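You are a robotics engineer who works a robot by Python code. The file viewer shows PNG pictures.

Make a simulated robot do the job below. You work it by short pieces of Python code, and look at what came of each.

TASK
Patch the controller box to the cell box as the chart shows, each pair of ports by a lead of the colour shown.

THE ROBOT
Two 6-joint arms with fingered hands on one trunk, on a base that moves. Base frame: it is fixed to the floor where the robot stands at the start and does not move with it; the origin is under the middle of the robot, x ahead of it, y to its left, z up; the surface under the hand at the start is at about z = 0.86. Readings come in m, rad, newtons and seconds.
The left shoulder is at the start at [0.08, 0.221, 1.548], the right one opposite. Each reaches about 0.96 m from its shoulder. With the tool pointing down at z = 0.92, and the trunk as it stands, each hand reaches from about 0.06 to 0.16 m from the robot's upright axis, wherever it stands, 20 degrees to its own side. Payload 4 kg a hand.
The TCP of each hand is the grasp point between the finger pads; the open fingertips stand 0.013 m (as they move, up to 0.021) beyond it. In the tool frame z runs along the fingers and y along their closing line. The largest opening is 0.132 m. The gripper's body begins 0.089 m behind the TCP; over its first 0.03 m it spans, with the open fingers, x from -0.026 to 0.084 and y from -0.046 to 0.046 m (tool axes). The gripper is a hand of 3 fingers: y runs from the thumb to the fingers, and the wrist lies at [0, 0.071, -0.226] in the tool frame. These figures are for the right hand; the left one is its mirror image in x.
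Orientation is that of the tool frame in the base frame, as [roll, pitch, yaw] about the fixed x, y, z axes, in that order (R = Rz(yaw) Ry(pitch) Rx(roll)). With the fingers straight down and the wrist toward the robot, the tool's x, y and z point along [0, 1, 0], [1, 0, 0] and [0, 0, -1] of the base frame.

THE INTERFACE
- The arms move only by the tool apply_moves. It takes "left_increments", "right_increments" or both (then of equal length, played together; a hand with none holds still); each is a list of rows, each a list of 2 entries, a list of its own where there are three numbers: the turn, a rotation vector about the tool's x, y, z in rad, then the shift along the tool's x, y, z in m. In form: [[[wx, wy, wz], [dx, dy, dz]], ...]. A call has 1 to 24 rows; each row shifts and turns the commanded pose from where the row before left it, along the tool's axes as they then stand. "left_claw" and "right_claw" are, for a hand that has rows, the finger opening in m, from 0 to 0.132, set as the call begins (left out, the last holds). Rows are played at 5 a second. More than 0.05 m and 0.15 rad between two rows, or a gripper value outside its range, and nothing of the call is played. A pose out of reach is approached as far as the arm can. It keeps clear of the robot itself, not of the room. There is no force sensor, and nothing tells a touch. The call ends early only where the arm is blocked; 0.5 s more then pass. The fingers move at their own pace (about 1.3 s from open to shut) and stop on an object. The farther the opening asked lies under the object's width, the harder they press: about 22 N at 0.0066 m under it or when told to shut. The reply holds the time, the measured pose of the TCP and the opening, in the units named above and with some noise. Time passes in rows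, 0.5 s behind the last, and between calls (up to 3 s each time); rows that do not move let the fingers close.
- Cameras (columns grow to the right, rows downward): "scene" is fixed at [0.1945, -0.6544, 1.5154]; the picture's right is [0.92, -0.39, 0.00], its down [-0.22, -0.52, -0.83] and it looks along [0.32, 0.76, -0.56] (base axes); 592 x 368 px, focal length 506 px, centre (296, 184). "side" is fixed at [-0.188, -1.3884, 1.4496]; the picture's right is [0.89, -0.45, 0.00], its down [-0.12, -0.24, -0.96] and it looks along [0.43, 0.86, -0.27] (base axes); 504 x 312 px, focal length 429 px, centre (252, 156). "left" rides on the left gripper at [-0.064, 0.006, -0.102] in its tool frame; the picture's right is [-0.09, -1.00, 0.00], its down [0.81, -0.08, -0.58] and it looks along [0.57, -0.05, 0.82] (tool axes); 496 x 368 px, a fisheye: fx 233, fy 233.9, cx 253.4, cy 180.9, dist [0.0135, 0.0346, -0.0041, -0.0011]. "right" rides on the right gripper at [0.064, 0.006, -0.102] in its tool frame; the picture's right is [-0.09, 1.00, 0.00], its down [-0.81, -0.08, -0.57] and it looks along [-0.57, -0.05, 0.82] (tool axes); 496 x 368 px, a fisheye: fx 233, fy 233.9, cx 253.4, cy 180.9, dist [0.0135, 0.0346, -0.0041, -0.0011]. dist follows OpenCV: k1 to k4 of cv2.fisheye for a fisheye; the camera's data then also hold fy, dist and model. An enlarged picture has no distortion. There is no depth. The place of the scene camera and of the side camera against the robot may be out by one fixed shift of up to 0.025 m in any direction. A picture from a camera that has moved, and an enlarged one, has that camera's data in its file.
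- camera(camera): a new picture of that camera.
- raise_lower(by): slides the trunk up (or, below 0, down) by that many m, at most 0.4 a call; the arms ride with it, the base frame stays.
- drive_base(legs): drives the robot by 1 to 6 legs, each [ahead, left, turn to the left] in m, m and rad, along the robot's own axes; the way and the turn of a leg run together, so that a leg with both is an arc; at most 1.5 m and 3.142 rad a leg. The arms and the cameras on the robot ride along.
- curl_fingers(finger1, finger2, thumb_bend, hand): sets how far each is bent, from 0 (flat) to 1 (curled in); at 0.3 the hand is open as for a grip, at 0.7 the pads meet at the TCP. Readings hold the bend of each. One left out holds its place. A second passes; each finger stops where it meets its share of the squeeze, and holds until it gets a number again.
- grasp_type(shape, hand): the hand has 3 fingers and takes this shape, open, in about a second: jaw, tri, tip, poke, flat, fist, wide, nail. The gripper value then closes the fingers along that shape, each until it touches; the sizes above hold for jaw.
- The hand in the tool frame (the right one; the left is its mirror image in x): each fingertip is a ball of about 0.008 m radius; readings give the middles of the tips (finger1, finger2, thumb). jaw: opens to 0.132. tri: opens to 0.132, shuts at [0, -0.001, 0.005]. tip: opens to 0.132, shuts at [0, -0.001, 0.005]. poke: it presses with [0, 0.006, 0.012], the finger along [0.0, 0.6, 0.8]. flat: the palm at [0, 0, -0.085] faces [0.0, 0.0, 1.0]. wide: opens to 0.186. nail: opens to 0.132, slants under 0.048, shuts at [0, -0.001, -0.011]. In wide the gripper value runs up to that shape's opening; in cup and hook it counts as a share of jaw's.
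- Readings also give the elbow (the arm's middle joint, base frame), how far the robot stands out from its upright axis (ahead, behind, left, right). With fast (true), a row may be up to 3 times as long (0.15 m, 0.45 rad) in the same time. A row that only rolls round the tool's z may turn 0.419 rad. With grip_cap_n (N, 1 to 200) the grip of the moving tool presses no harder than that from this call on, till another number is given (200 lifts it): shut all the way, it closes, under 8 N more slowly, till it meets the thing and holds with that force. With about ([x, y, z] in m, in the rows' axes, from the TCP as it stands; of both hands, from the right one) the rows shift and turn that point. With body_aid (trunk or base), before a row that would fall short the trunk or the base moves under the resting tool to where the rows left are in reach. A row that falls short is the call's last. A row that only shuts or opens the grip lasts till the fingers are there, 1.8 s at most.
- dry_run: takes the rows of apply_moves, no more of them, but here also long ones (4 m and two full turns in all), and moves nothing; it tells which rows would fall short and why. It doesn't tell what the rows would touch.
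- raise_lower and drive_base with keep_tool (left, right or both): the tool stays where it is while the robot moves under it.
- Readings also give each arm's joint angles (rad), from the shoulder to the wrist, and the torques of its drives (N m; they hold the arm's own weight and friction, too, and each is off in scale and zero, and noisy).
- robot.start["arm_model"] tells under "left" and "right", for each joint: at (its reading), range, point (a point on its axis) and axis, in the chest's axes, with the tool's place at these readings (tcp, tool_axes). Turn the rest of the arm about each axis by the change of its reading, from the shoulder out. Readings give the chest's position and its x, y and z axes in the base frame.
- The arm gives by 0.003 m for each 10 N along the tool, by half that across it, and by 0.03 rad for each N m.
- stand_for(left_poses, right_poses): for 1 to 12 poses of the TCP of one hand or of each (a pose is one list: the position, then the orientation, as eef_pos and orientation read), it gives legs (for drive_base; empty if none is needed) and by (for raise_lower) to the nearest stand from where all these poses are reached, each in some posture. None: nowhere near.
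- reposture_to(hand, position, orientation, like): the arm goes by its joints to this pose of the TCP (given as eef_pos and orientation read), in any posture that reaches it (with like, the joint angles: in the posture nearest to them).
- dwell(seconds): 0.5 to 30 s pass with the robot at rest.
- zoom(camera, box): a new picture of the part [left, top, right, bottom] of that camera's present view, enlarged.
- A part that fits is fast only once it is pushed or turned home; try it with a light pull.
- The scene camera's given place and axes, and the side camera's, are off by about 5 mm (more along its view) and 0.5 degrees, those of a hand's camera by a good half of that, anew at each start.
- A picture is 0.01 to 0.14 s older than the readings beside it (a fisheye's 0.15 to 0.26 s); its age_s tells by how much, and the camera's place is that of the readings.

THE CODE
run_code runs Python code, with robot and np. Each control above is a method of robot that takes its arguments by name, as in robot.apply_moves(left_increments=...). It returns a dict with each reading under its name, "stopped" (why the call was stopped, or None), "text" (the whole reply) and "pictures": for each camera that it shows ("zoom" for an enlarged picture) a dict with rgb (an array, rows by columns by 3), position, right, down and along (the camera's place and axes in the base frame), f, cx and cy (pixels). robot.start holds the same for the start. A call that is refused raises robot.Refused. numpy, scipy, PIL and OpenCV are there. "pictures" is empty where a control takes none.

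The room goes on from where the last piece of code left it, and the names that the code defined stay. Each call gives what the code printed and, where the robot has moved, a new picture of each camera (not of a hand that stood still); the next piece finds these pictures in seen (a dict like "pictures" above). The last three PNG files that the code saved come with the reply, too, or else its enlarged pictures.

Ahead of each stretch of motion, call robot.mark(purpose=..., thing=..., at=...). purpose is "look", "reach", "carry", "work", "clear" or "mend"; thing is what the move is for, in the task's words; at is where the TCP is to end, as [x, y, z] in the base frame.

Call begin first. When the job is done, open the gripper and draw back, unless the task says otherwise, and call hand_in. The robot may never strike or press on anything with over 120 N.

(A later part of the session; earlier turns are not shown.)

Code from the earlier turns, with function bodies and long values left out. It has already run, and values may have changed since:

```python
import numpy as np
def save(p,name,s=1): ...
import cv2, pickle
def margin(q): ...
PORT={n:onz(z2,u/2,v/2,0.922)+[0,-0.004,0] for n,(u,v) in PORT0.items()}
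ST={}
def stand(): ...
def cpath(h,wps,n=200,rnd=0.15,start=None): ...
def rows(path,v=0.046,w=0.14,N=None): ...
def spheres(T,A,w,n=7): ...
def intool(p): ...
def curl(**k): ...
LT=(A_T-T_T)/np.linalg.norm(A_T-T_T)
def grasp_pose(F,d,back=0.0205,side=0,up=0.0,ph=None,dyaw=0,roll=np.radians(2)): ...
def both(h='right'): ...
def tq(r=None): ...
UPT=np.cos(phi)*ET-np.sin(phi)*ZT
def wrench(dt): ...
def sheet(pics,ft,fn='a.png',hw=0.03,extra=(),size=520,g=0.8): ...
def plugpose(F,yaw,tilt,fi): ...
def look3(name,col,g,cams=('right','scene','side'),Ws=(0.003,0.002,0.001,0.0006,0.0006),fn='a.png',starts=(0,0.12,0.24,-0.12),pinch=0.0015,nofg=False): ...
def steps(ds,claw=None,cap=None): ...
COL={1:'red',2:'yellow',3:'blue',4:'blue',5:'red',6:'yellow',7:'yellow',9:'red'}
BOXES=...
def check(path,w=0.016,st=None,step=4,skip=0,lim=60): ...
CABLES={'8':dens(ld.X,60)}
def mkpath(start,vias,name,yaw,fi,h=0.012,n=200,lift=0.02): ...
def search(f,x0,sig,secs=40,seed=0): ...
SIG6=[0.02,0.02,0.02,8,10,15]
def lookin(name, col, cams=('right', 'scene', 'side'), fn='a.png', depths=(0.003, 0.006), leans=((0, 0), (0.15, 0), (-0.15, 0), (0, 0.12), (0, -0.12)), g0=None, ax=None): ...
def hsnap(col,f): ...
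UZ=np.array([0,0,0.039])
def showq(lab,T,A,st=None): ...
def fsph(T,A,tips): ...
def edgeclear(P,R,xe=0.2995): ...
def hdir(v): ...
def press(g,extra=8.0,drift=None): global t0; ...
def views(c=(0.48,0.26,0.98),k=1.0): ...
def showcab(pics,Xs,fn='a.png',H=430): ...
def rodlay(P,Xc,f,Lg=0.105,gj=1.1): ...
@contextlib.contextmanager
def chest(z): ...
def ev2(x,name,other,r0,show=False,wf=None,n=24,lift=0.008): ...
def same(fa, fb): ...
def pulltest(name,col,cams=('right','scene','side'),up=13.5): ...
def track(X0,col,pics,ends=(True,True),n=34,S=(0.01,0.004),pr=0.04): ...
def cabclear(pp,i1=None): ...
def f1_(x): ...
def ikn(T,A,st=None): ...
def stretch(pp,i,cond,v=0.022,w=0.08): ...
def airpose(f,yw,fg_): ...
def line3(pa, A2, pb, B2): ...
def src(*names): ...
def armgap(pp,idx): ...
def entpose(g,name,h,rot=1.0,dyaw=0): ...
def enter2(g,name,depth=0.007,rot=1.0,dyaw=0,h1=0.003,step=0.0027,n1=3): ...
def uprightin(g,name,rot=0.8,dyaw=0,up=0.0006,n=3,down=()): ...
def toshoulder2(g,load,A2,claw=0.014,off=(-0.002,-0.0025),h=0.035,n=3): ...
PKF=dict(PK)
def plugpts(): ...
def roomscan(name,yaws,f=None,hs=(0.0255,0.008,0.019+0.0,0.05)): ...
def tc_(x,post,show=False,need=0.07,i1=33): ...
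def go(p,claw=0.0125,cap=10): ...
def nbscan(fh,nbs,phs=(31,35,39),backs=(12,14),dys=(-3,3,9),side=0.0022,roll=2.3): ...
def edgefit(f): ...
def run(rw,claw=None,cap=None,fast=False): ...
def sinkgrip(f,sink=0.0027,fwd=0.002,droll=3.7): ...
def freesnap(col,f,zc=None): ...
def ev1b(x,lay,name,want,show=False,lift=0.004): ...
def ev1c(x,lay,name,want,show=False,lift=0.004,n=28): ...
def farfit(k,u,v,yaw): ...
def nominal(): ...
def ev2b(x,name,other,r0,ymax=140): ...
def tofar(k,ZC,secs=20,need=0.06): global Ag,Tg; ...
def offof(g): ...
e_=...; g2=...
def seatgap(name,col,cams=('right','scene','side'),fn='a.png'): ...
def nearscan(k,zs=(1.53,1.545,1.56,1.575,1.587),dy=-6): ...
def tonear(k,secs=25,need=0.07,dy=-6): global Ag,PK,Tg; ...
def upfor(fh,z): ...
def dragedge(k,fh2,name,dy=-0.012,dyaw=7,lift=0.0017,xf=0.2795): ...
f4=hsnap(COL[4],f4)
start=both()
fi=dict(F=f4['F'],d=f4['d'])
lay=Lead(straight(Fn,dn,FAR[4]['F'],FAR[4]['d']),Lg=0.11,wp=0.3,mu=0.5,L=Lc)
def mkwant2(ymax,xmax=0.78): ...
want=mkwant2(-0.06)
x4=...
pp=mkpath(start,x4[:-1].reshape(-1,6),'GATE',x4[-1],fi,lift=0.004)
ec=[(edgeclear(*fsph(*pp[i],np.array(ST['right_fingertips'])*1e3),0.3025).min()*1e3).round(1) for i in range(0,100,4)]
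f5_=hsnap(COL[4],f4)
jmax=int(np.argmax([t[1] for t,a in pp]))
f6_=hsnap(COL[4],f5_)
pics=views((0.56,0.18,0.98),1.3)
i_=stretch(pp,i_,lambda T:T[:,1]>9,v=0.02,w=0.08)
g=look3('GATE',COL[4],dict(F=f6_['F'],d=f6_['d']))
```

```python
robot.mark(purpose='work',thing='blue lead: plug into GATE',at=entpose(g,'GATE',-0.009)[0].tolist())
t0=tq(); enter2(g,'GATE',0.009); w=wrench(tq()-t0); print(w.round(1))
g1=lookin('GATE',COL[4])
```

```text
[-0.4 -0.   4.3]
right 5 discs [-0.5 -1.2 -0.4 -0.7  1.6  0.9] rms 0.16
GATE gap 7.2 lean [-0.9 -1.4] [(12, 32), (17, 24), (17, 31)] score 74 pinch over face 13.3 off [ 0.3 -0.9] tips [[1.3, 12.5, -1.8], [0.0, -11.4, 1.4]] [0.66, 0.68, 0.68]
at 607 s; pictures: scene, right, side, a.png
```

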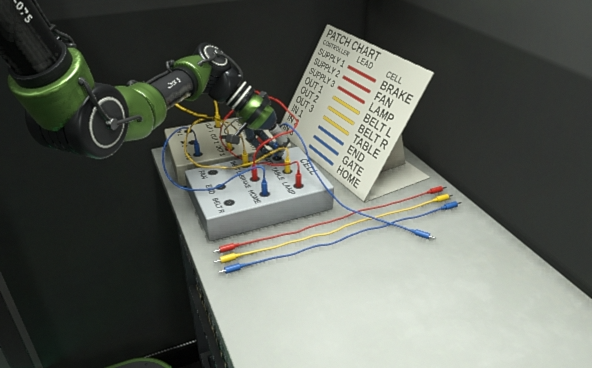

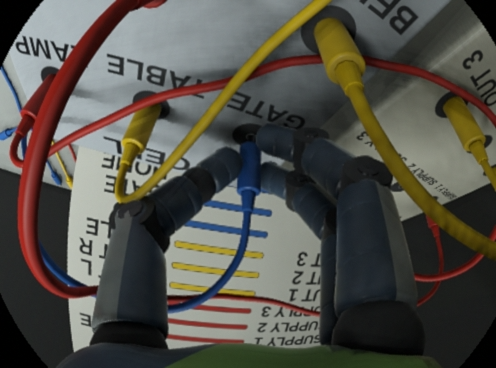

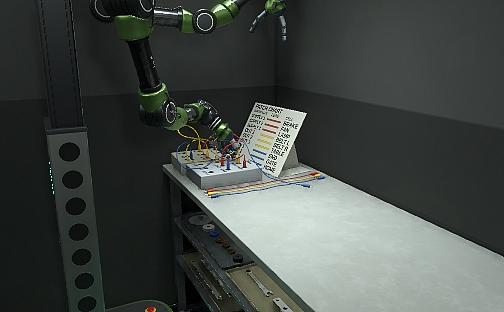

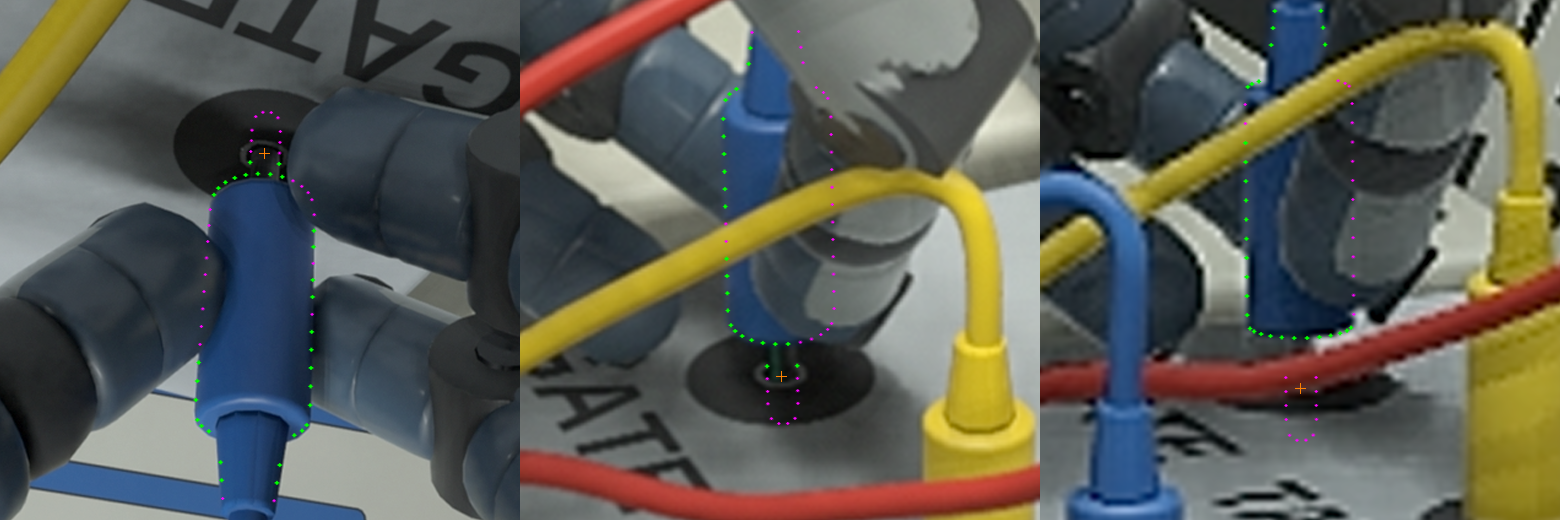

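```python
def neck(name,col,lt=(-2.4,0.6),up=(-2.1,0.0),hh=(33.8,36.4)):
    global g2,e_
    g2=lookin(name,col); o=offof(g2); h=-(g2['pinch']-g2['F'])@g2['d']*1e3
    if lt[0]<o[0]<lt[1] and up[0]<o[1]<up[1] and hh[0]<h<hh[1]:
        curl(finger2=0.705,thumb_bend=0.725); g2=lookin(name,col); e_=(PORT[name]-(g2['F']-0.035*g2['d']))*1e3; print('closed; to axis',e_[:2].round(1),'LT %.1f UPT %.1f'%(e_@hdir(LT),e_@hdir(UPT))); g2['P']=PORT[name]; return True
    print('not closed'); return False
toshoulder2(g1,4.3,nominal(),off=(-0.002,-0.002)); neck('GATE',COL[4])
```

```text
shift [ 1.4 -0.9 23. ]
right 9 discs [-0.1 -2.3 -1.1  1.2 -0.4  1.5] rms 0.71
GATE gap 6.7 lean [0.2 0.7] [(31, 36), (22, 39), (35, 39)] score 108 pinch over face 32.4 off [-1.  -2.2] tips [[0.7, 17.0, 0.9], [0.1, -16.7, -0.7]] [0.66, 0.66, 0.66]
not closed
at 608 s; pictures: scene, right, side, a.png
```

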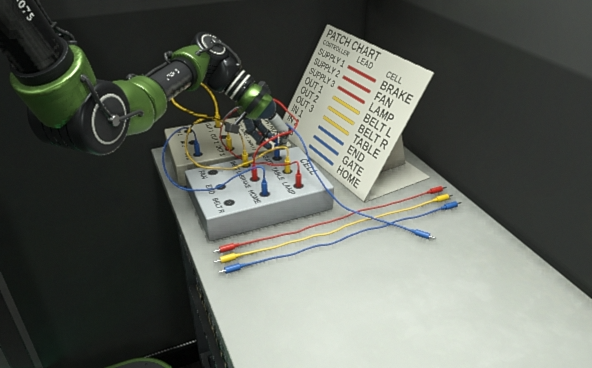

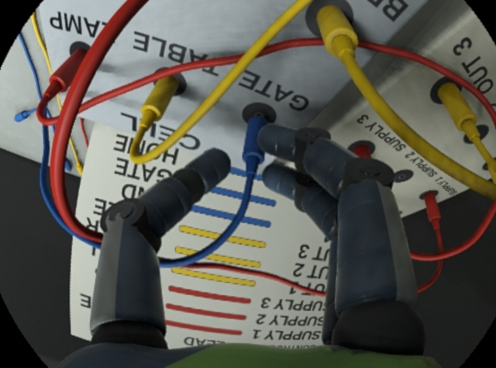

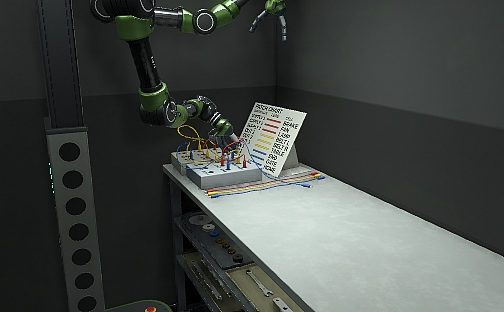

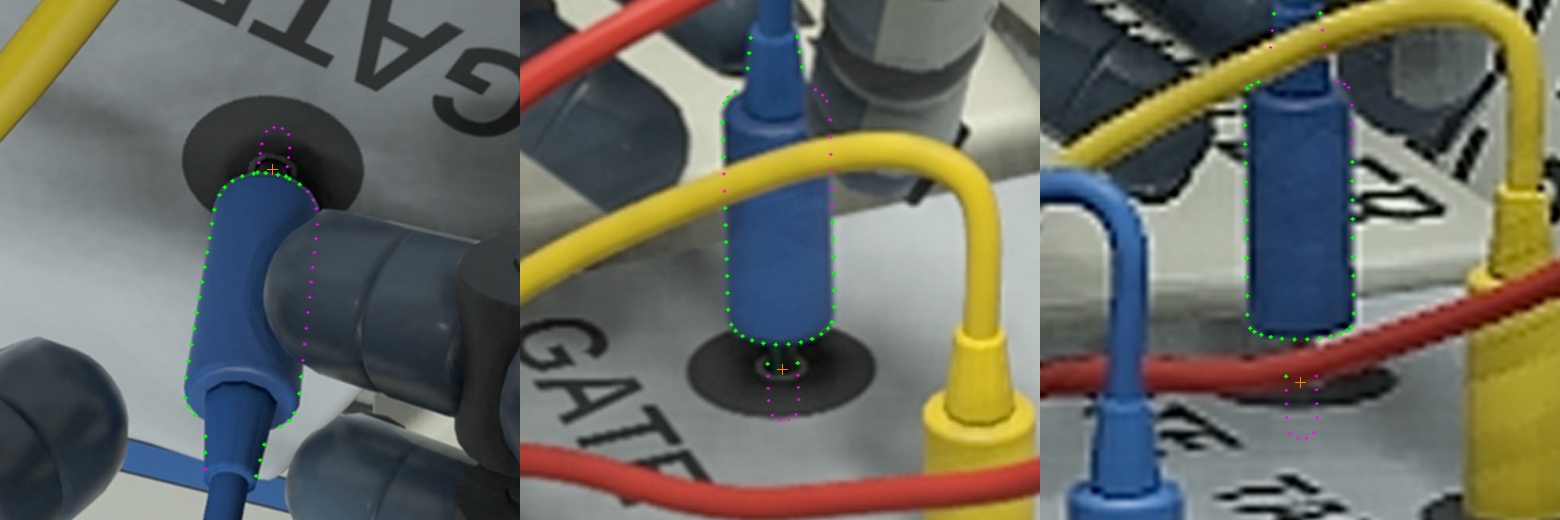

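```python
d_=0.8*hdir(UPT)-0.3*hdir(LT); steps([(d_[0],d_[1],2.4)]); neck('GATE',COL[4])
```

```text
right 9 discs [ 0.4 -3.3  0.9  1.9 -0.8  0.8] rms 0.61
GATE gap 6.7 lean [0.2 0.6] [(30, 35), (23, 40), (36, 39)] score 110 pinch over face 33.7 off [-0.9 -2.5] tips [[0.7, 17.0, 0.9], [0.1, -16.7, -0.7]] [0.66, 0.66, 0.66]
not closed
at 608 s; pictures: scene, side, a.png
```

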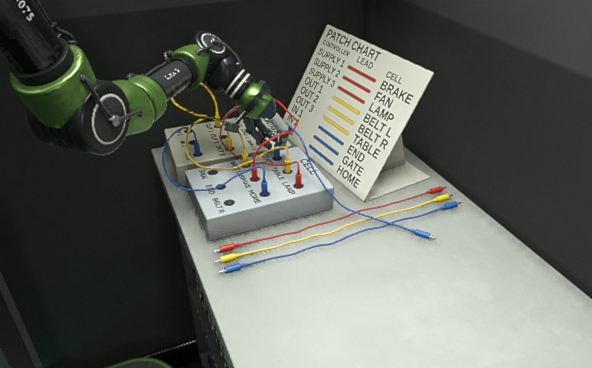

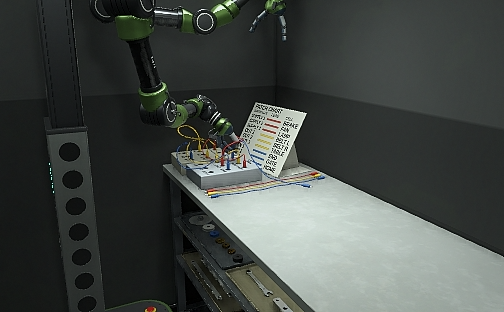

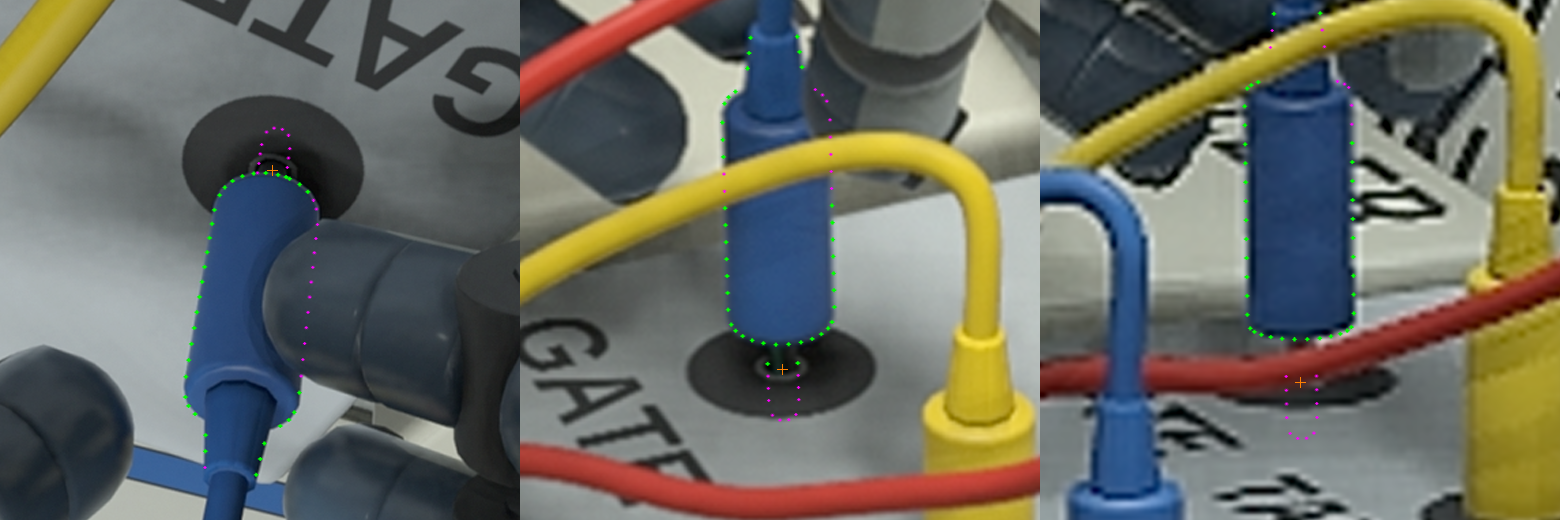

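```python
d_=1.2*hdir(UPT); steps([(d_[0],d_[1],0.9)]); neck('GATE',COL[4])
```

```text
right 9 discs [ 0.3 -2.3  0.2  2.5  0.4  2.3] rms 0.65
GATE gap 6.7 lean [0.  0.6] [(32, 37), (23, 39), (35, 41)] score 110 pinch over face 35.6 off [-1.3 -1.4] tips [[0.7, 17.0, 0.9], [0.1, -16.7, -0.7]] [0.66, 0.66, 0.66]
bend [0.66, 0.69, 0.71] tips rel [[10.38, 6.71, 20.8], [0.07, 11.59, -0.83], [0.4, -6.89, 3.26]] w 0.0089
right 9 discs [ 0.7 -2.1 -0.7  2.2  0.6  2.5] rms 0.63
GATE gap 6.9 lean [-0.2  1.2] [(21, 23), (25, 31), (29, 35)] score 85 pinch over face 36.2 off [1.5 0.5] tips [[0.1, 11.6, -0.8], [0.4, -6.9, 3.3]] [0.66, 0.69, 0.71]
closed; to axis [-0.   0.8] LT 0.8 UPT -0.1
at 610 s; pictures: scene, right, side, a.png
```

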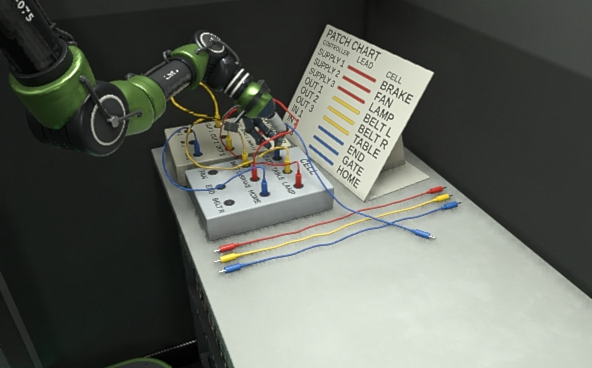

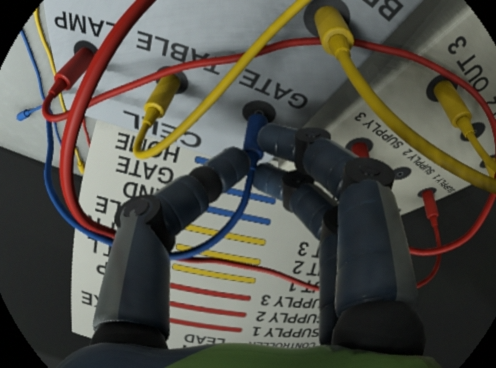

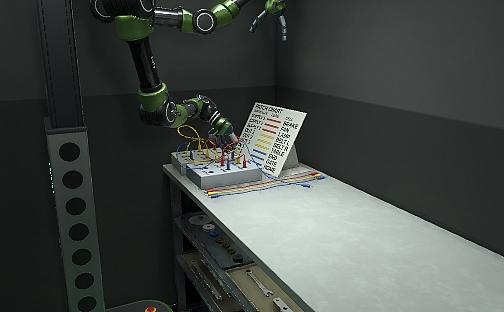

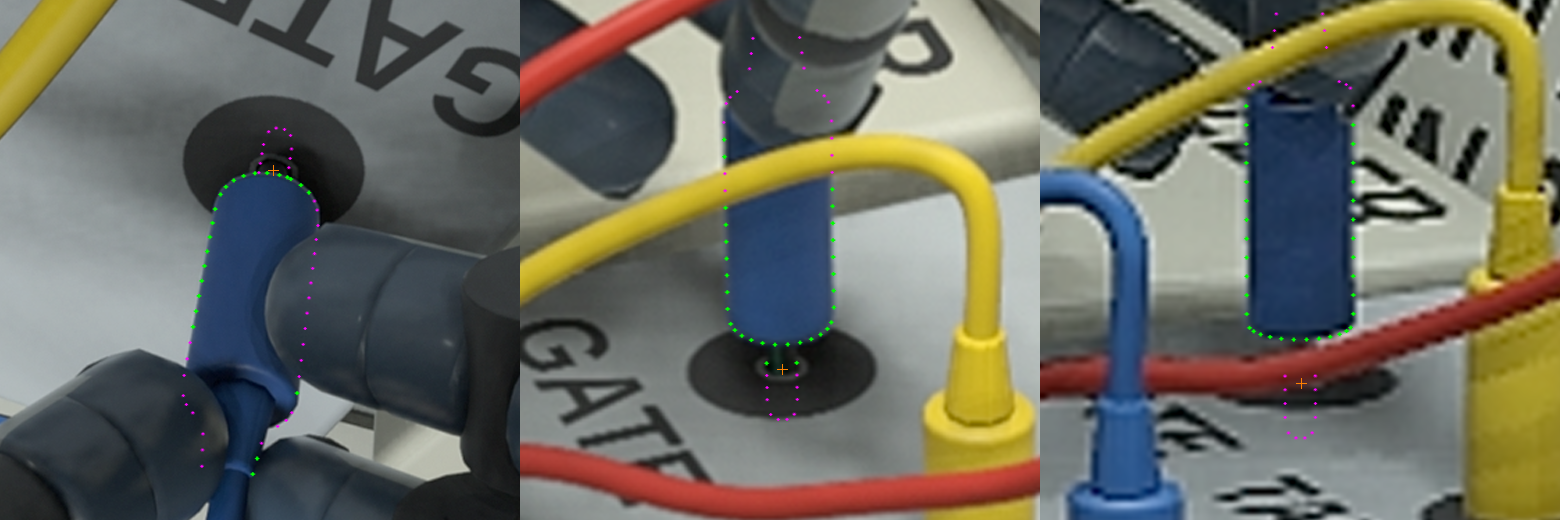

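```python
press(g2,extra=8.7,drift=-0.8*hdir(UPT)); s_=seatgap('GATE',COL[4])
```

```text
drift [ 0.8  0.1 -0. ] force [-0.7  0.3  8.6] [0.66, 0.7, 0.72] [[-0.8, 10.5, -2.2], [-0.7, -9.4, 2.5]]
right 8 discs [-0.9 -1.9 -1.4 -0.3 -0.8  1.6] rms 0.47
GATE gap 0.1 lean [-0.8  0.1] [(17, 26), (30, 33), (20, 20)]
at 612 s; pictures: scene, right, side, a.png
```

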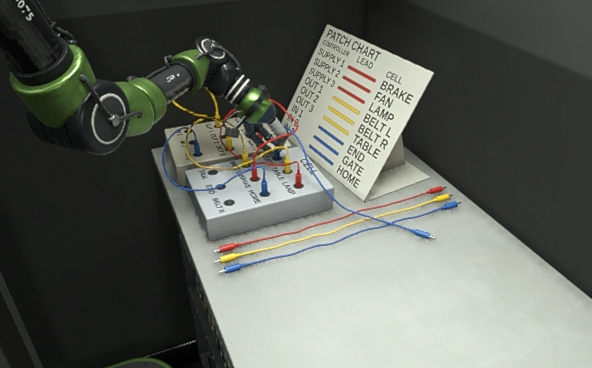

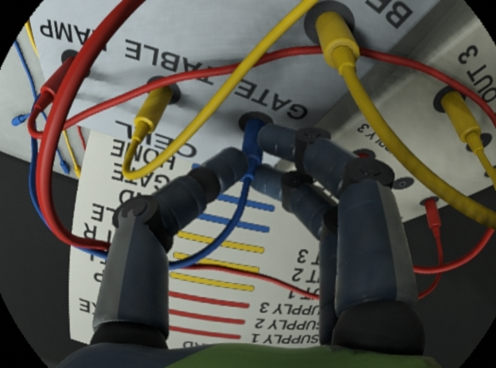

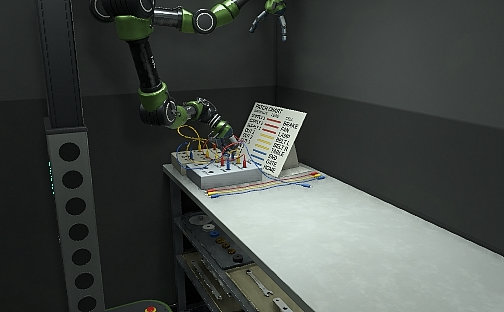

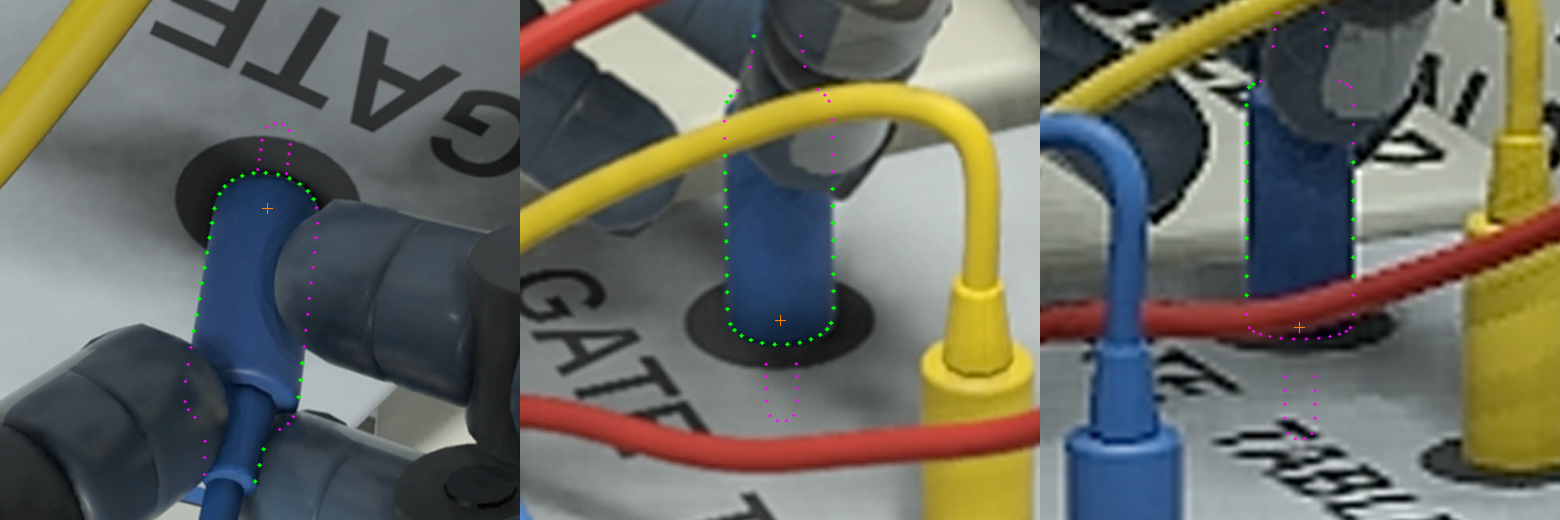

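```python
s_=pulltest('GATE',COL[4],up=13)
assert abs((s_['F']-PORT['GATE'])[2])<0.0008
pics=views((0.52,0.26,1.0),1.0); showcab(pics,[],'b.png')
```

```text
pull [ 0.8 -0.1 -2.3] [0.66, 0.69, 0.73] [[0.4, 10.8, -2.1], [-0.9, -6.7, 4.1]]
right 9 discs [-0.5 -1.8 -1.2  2.   0.6  0.6] rms 0.74
GATE gap -0.0 lean [ 1.2 -0.3] [(28, 31), (32, 36), (23, 28)]
at 614 s; pictures: scene, right, side, a.png, b.png
```

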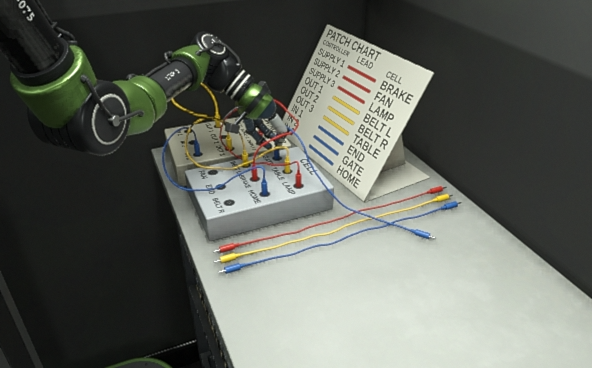

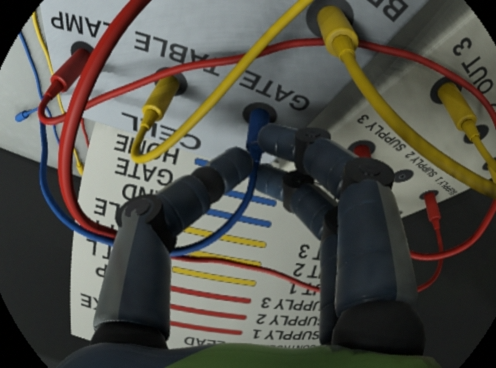

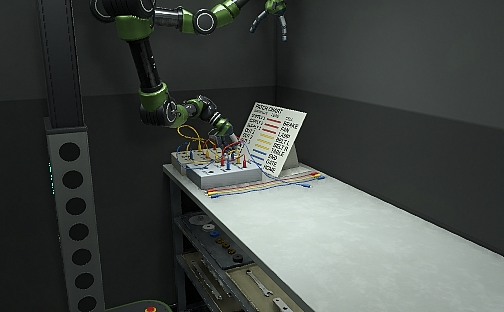

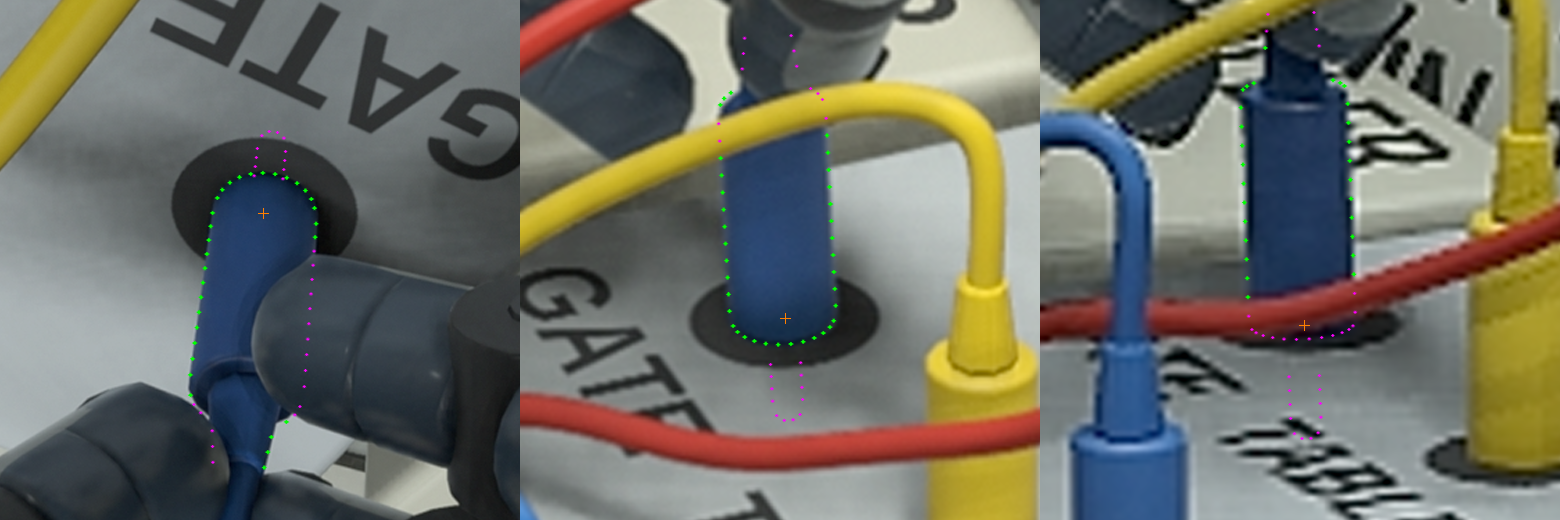

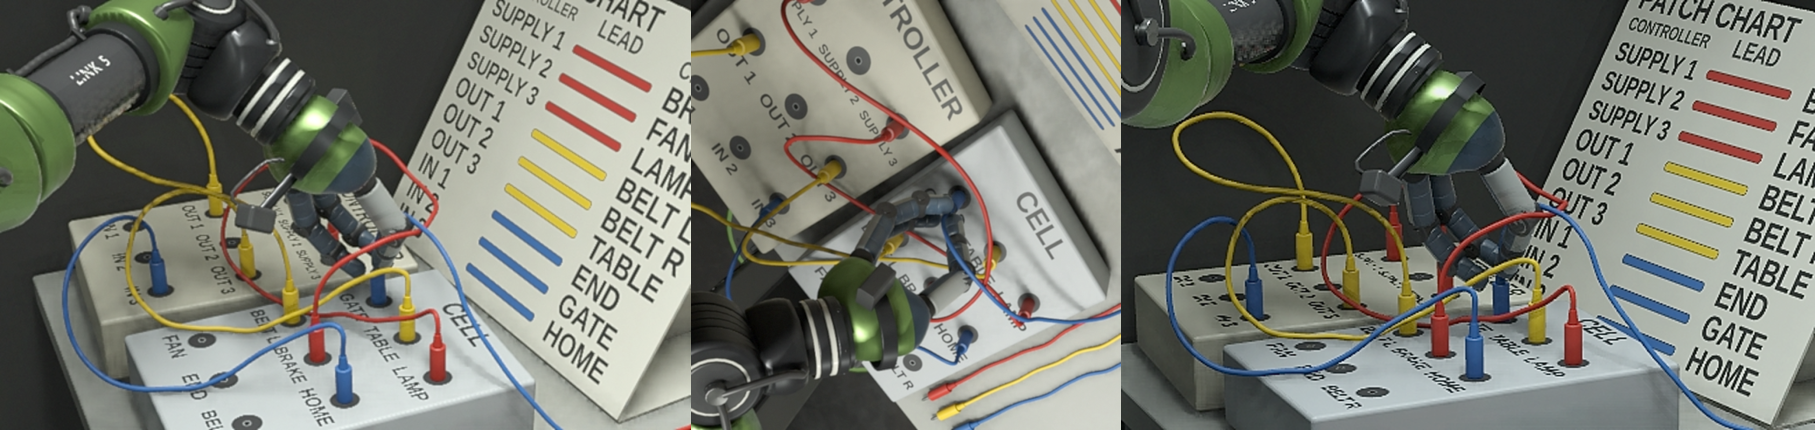

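```python
T,A=both(); ret=[(T-0.04*A[:,2]+[0,0,0.008],A),(T-0.055*A[:,2]+[0,0,0.06],A)]; pr=cpath('right',ret,start=(T,A))
robot.mark(purpose='clear',thing='blue lead: plug in GATE',at=ret[-1][0].tolist())
run(rows(pr,v=0.026,w=0.1),claw=0.016,cap=10); print(ST['right_eef_pos'])
f=farfit(4,428,235,-52); P=PORT['GATE']; pics=views((0.56,0.18,0.96),1.6)
X0=np.array([P+UZ,P+[0,0,0.065],P+[0.02,-0.025,0.095],[0.585,0.17,0.99],[0.61,0.11,0.92],[0.66,0.03,0.875],f['F']-0.039*f['d']])
X4=track(X0,COL[4],pics,ends=(True,False),S=(0.02,0.01,0.004))
CABLES['5']=track(CABLES['5']-np.outer(np.sin(np.linspace(0,np.pi,34)),[0,0,0.015]),COL[5],pics,S=(0.015,0.006,0.003))
showcab(pics,[X4]+list(CABLES.values()),'b.png'); print(X4[::3].round(3)); print(CABLES['5'][::3].round(3))
```

```text
[0.5148, 0.2426, 1.0735]
('scene', 'side') F [ 0.7452 -0.059   0.8665] yaw -39.3 dz -0.003 [(51, 60), (43, 60)]
[[ 0.543  0.252  0.959]
 [ 0.548  0.245  0.995]
 [ 0.552  0.209  1.01 ]
 [ 0.562  0.171  1.007]
 [ 0.58   0.137  0.995]
 [ 0.583  0.112  0.965]
 [ 0.583  0.092  0.929]
 [ 0.597  0.067  0.899]
 [ 0.621  0.04   0.881]
 [ 0.653  0.016  0.87 ]
 [ 0.685 -0.007  0.865]
 [ 0.715 -0.034  0.867]]
[[0.469 0.192 0.959]
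 [0.482 0.188 0.995]
 [0.517 0.183 1.01 ]
 [0.554 0.193 1.006]
 [0.579 0.223 1.001]
 [0.587 0.261 0.996]
 [0.583 0.299 1.001]
 [0.573 0.335 1.011]
 [0.558 0.37  1.014]
 [0.542 0.403 1.006]
 [0.533 0.438 0.991]
 [0.538 0.451 0.958]]
at 615 s; pictures: scene, right, side, a.png, b.png
```

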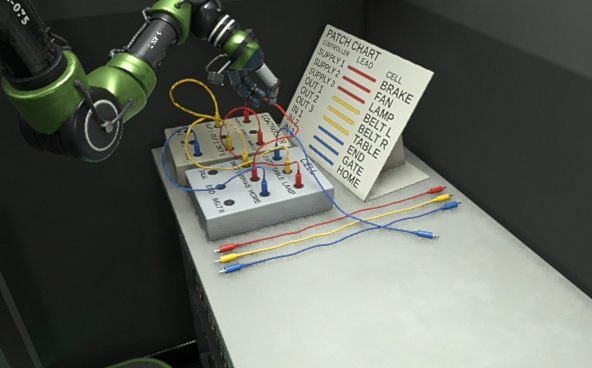

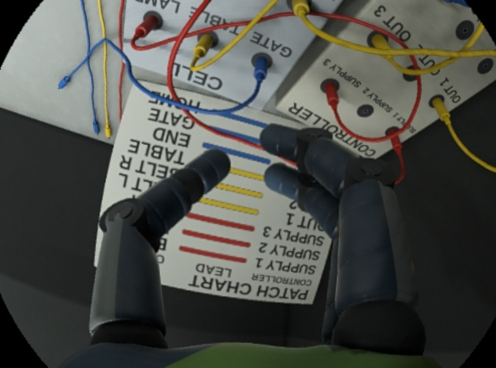

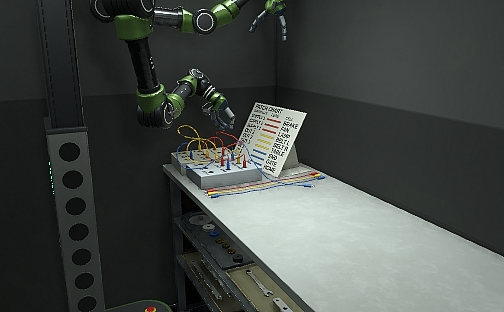

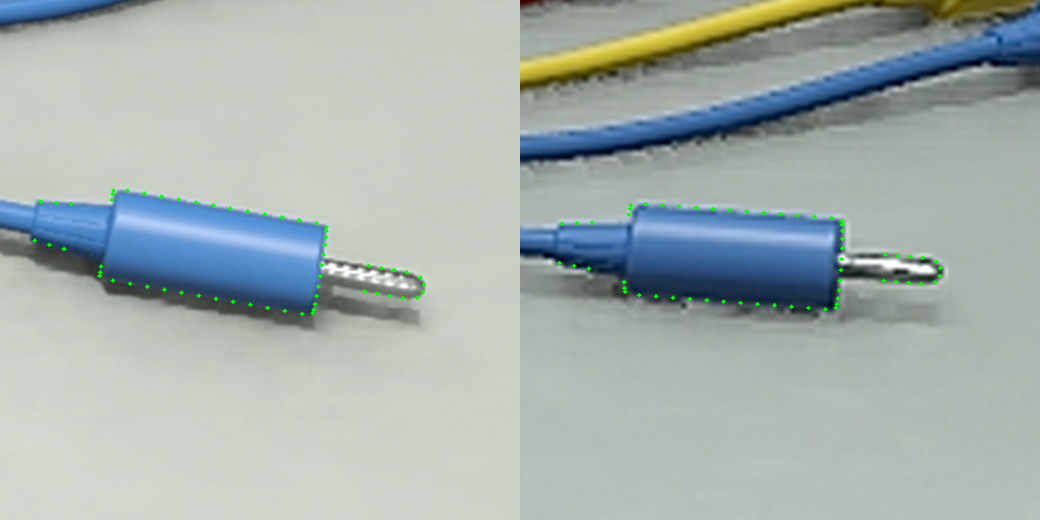

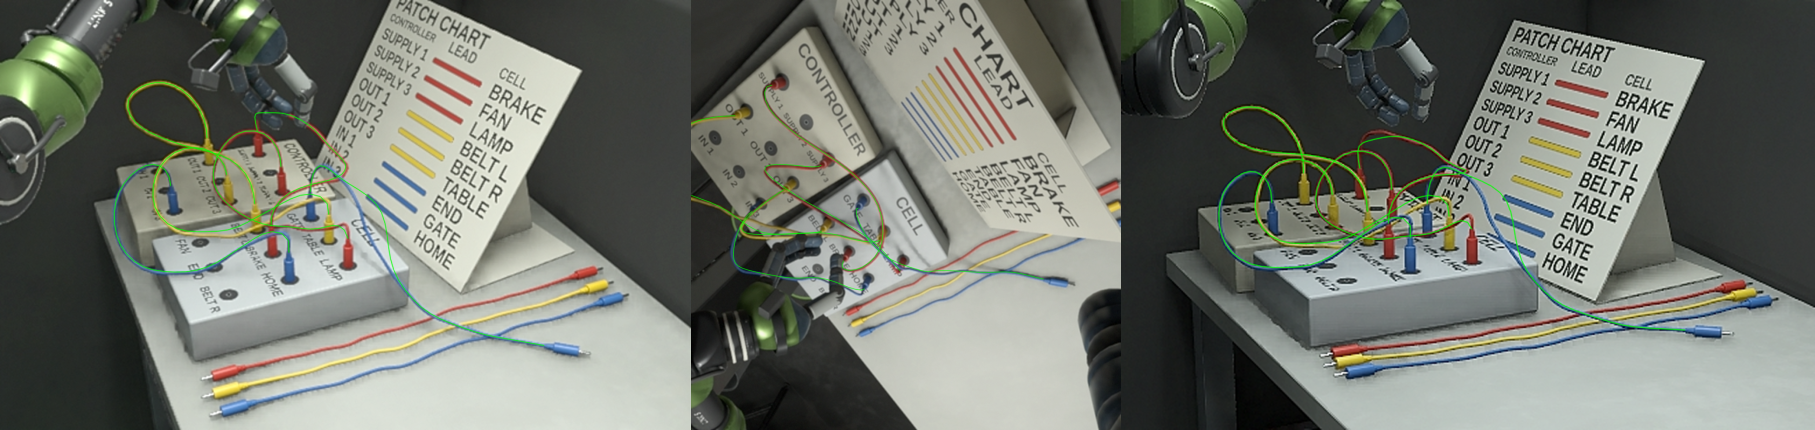

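```python
for k in '6789': CABLES[k]=track(CABLES[k],COL[int(k)],pics,S=(0.005,0.003),pr=0.015)
def cabmap(extra=(),fn='a.png',hands=(),box=(0.29,0.66,0.08,0.52)):
    S=2000; x0,x1,y0,y1=box; im=np.full((int((x1-x0)*S),int((y1-y0)*S),3),240,np.uint8); f=lambda X:np.c_[(y1-np.atleast_2d(X)[:,1])*S,(x1-np.atleast_2d(X)[:,0])*S].astype(np.int32)
    for lo,hi in BOXES: cv2.rectangle(im,tuple(f(lo)[0].tolist()),tuple(f(hi)[0].tolist()),(120,120,120),1)
    for t,a in hands:
        P_,R_,N_=spheres(t,a,0.014,5)
        for p_,r_,n_ in zip(P_,R_,N_):
            if p_[2]<1.09: cv2.circle(im,tuple(f(p_)[0].tolist()),int(r_*S),(0,int(np.clip(255-(p_[2]-0.93)*1500,0,255)),120),1)
    for k,v in PORT.items(): cv2.circle(im,tuple(f(v)[0].tolist()),12,(60,60,60),2); cv2.putText(im,k,tuple((f(v)[0]+[-28,30]).tolist()),0,0.45,(0,0,0))
    cc={'red':(220,0,0),'yellow':(200,160,0),'blue':(0,60,220)}
    for k,X in list(CABLES.items())+list(extra):
        c=cc[COL[int(k)]]; cv2.polylines(im,[f(X)],False,c,3,cv2.LINE_AA)
        for p_ in X[2:-1:3]: cv2.putText(im,'%d'%((p_[2]-0.92)*1e3),tuple((f(p_)[0]+[4,-4]).tolist()),0,0.4,c)
    save(im,fn)
PK=PKF; Tg,Ag=grasp_pose(f['F'],f['d'],**PK); fi=dict(F=Ag.T@(f['F']-Tg)-0.001*UPT,d=Ag.T@f['d']); start=(Tg,Ag)
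for z in (1.42,1.44,1.46):
    with chest(z):
        print(z,check(cpath('right',[(Tg,Ag)],start=(Tg+[0,0,0.02],Ag),n=9),st=stand()))
        for yw in (170,180,190): showq('  ins %d'%yw,*plugpose(PORT['IN 2'],yw,0,fi))
cabmap(hands=[plugpose(PORT['IN 2']+[0,0,0.008],178,0,fi)])
```

```text
1.42 margin (0.86, 8, 3) body 0.23 dq 0.04 rows 1 qend [-0.17  0.27  1.21 -0.12 -0.53  1.75] {'cell': (37, 'flange', 8), 'chart': (59, 'ball', 8), 'table': (-1, 'T0', 8), 'face': (56, 'ball', 8), 'cab9': (56, 'fore', 8)}
  ins 170              F [-0.71  0.57  1.13 -2.19  1.59 -0.88] m0.42 b0.28  N [-0.71  0.57  1.13  0.95 -1.59  2.26] m0.42 b0.28
  ins 180              F [-0.73  0.65  0.98 -2.19  1.68 -1.03] m0.33 b0.29  N [-0.73  0.65  0.98  0.95 -1.68  2.12] m0.33 b0.29
  ins 190              F [-0.75  0.74  0.81 -2.21  1.76 -1.18] m0.25 b0.30  N [-0.75  0.74  0.81  0.94 -1.76  1.97] m0.25 b0.30
1.44 margin (0.78, 8, 3) body 0.23 dq 0.04 rows 1 qend [-0.17  0.29  1.13 -0.13 -0.47  1.76] {'cell': (37, 'flange', 8), 'chart': (59, 'ball', 8), 'table': (-1, 'T0', 8), 'face': (56, 'ball', 8), 'cab9': (56, 'wrist', 8)}
  ins 170              F [-0.71  0.57  1.07 -2.19  1.55 -0.93] m0.45 b0.28  N [-0.71  0.57  1.07  0.95 -1.55  2.21] m0.45 b0.28
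  ins 180              F [-0.73  0.66  0.91 -2.19  1.64 -1.08] m0.36 b0.29  N [-0.73  0.66  0.91  0.95 -1.64  2.06] m0.36 b0.29
  ins 190              F [-0.75  0.76  0.73 -2.22  1.72 -1.23] m0.29 b0.31  N [-0.75  0.76  0.73  0.93 -1.72  1.91] m0.29 b0.31
1.46 margin (0.69, 8, 3) body 0.24 dq 0.05 rows 1 qend [-0.17  0.31  1.04 -0.15 -0.4   1.79] {'cell': (37, 'flange', 8), 'chart': (59, 'ball', 8), 'table': (-1, 'T0', 8), 'face': (56, 'ball', 8), 'cab9': (56, 'fore', 8)}
  ins 170              F [-0.71  0.57  1.   -2.19  1.52 -0.98] m0.49 b0.28  N [-0.71  0.57  1.    0.95 -1.52  2.16] m0.49 b0.28
  ins 180              F [-0.73  0.67  0.83 -2.2   1.6  -1.13] m0.40 b0.29  N [-0.73  0.67  0.83  0.95 -1.6   2.01] m0.40 b0.29
  ins 190              F [-0.75  0.79  0.61 -2.22  1.67 -1.3 ] m0.26 b0.31  N [-0.75  0.79  0.61  0.92 -1.67  1.84] m0.26 b0.31
at 615 s; pictures: a.png
```

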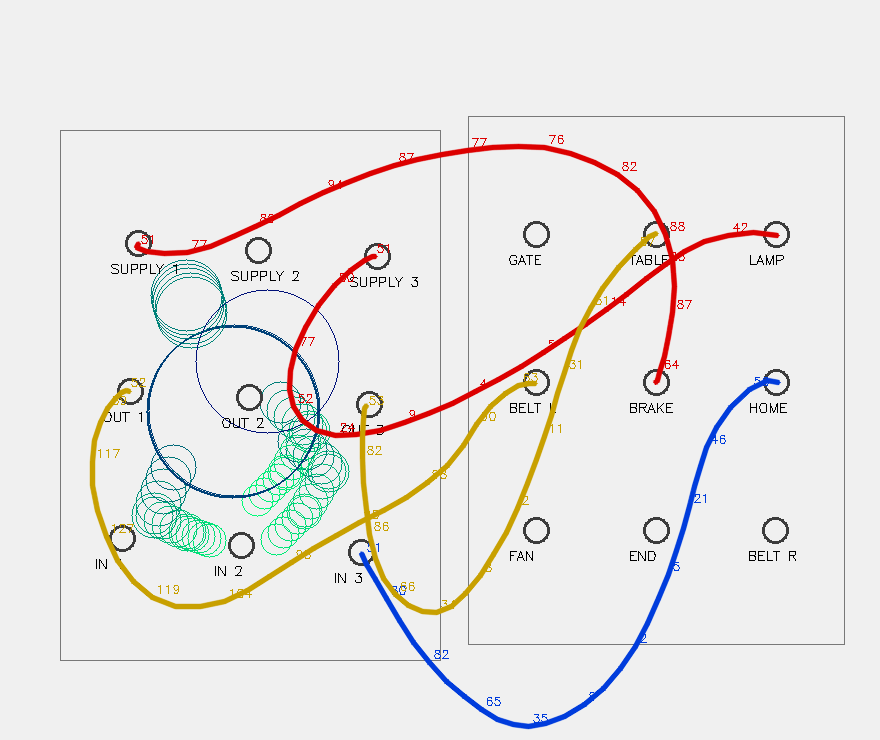

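```python
ZC=1.45; r0=rodlay(PORT['GATE'],X4[1:-1],f)
x0=np.r_[0.735,-0.06,0.93,138,62,138, 0.62,0.11,1.09,150,46,172, 0.50,0.30,1.10,170,26,215, 0.415,0.395,1.03,178,8,230, 178]
sig=np.r_[np.tile(SIG6,4),2]
def ev2c(x,name,other,r0,ylo,yhi,z3=1.07): 
    v=x[:-1].reshape(-1,6); return ev2(x,name,other,r0)+2*max(0,x[-1]-yhi,ylo-x[-1])+300*max(0,1.0-v[-1,2])+300*max(0,0.9-v[0,2])+300*max(0,z3-v[2,2])
with chest(ZC):
    Xs=ev2(x0,'IN 2','GATE',r0,show=True)
    x2=search(lambda x:ev2c(x,'IN 2','GATE',r0,172,184),x0,sig,secs=50)
    Xs=ev2(x2,'IN 2','GATE',r0,show=True)
cabmap(extra=[('4',Xs[-1][1:-1])])
CABLES['4']=X4; p=tofar(4,ZC)
```

```text
cost 31.1 pen 0.0 touch 3.5 low 3.5 rows 20
 Mp [ 8 10 12 13 13 13 13 12 12 11 11 12 13 14 16 18 20 22 23 24 25 23 -1 -1  1]
 My [  3   5   6   7   8  10  12  13  14  14  12  10   8   6   3   1  -2  -3  -5  -7  -9 -12 -23 -21 -20]
 cl [27 35 37 37 38 39 39 40 40 39 39 38 38 37 37 36 35 35 35 34 33 32  2  2  4]
 Tw [   0   -6   -9   -8   -6   -6   -5    0    9   20   31   40   44   44   45   47   53   58   59   60   65   56 -122 -148 -159]
 un [18  6  4  5  0  0  0  0  0  0  0  0  0  0  0  0  0  0  0  0  9 32 19 29 44]
[[  0.74  -0.06   0.93 138.    62.   138.  ]
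 [  0.62   0.11   1.09 150.    46.   172.  ]
 [  0.5    0.3    1.1  170.    26.   215.  ]
 [  0.42   0.4    1.03 178.     8.   230.  ]] 178.0 arch twist -318 {'OUT 1': (13, 48), 'IN 1': (18, 93)}
evals 173 cost 22.3
cost 22.3 pen 0.0 touch 2.7 low 2.7 rows 22
 Mp [ 8 10 11 11 11 10  9  8  6  6  6  8  8  7  5  3  1  2  5  8  7  4  1  2  4]
 My [  3   6   9  11  13  15  15  16  16  14  10   5  -1  -5  -9 -12 -14 -14 -15 -17 -20 -22 -22 -20 -19]
 cl [27 36 38 39 39 40 40 40 40 39 38 36 35 33 31 28 26 25 26 26 21 13  8  7  9]
 Tw [   0  -13  -20  -21  -16   -6    5   15   24   34   41   39   28   15    1  -10  -19  -26  -33  -43  -59  -88 -122 -149 -161]
 un [18 11  9  0  0  0  0  0  0  0  0  0  0  0  0  0  0  0  0  2  9 13 20 29 40]
[[  0.65  -0.02   0.97 115.98  46.34 141.5 ]
 [  0.58   0.15   1.07 126.97  17.35 141.17]
 [  0.55   0.24   1.07 147.71 -23.24 214.75]
 [  0.42   0.36   1.02 174.52  -8.89 266.4 ]] 172.0 arch twist -312 {'SUPPLY 3': (20, 72), 'OUT 1': (15, 54), 'IN 1': (18, 95)}
evals 1230 cost 32.6
len 0.40 rot 3.84 clear 0.061
0 [0.515 0.243 1.073] z [ 0.41  0.08 -0.91] W [0.39 0.29 1.27]
33 [0.58  0.194 1.062] z [ 0.71  0.16 -0.69] W [0.42 0.23 1.23]
66 [0.634 0.132 1.07 ] z [ 0.92  0.03 -0.39] W [0.44 0.18 1.2 ]
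99 [0.67  0.078 1.077] z [ 0.98 -0.19 -0.1 ] W [0.46 0.15 1.16]
132 [0.689 0.034 1.054] z [ 0.92 -0.38  0.03] W [0.48 0.12 1.12]
165 [ 0.706 -0.014  1.021] z [ 0.82 -0.56 -0.1 ] W [0.51 0.08 1.11]
199 [ 0.733 -0.047  0.991] z [ 0.67 -0.58 -0.45] W [0.55 0.03 1.12]
margin (0.29, 0, 5) body 0.17 dq 0.08 rows 29 qend [-0.17  0.28  1.17 -0.13 -0.49  1.75] {'cab5': (37, 'cam', 72), 'cab4': (35, 'cam', 100)}
at 615 s; pictures: a.png
```

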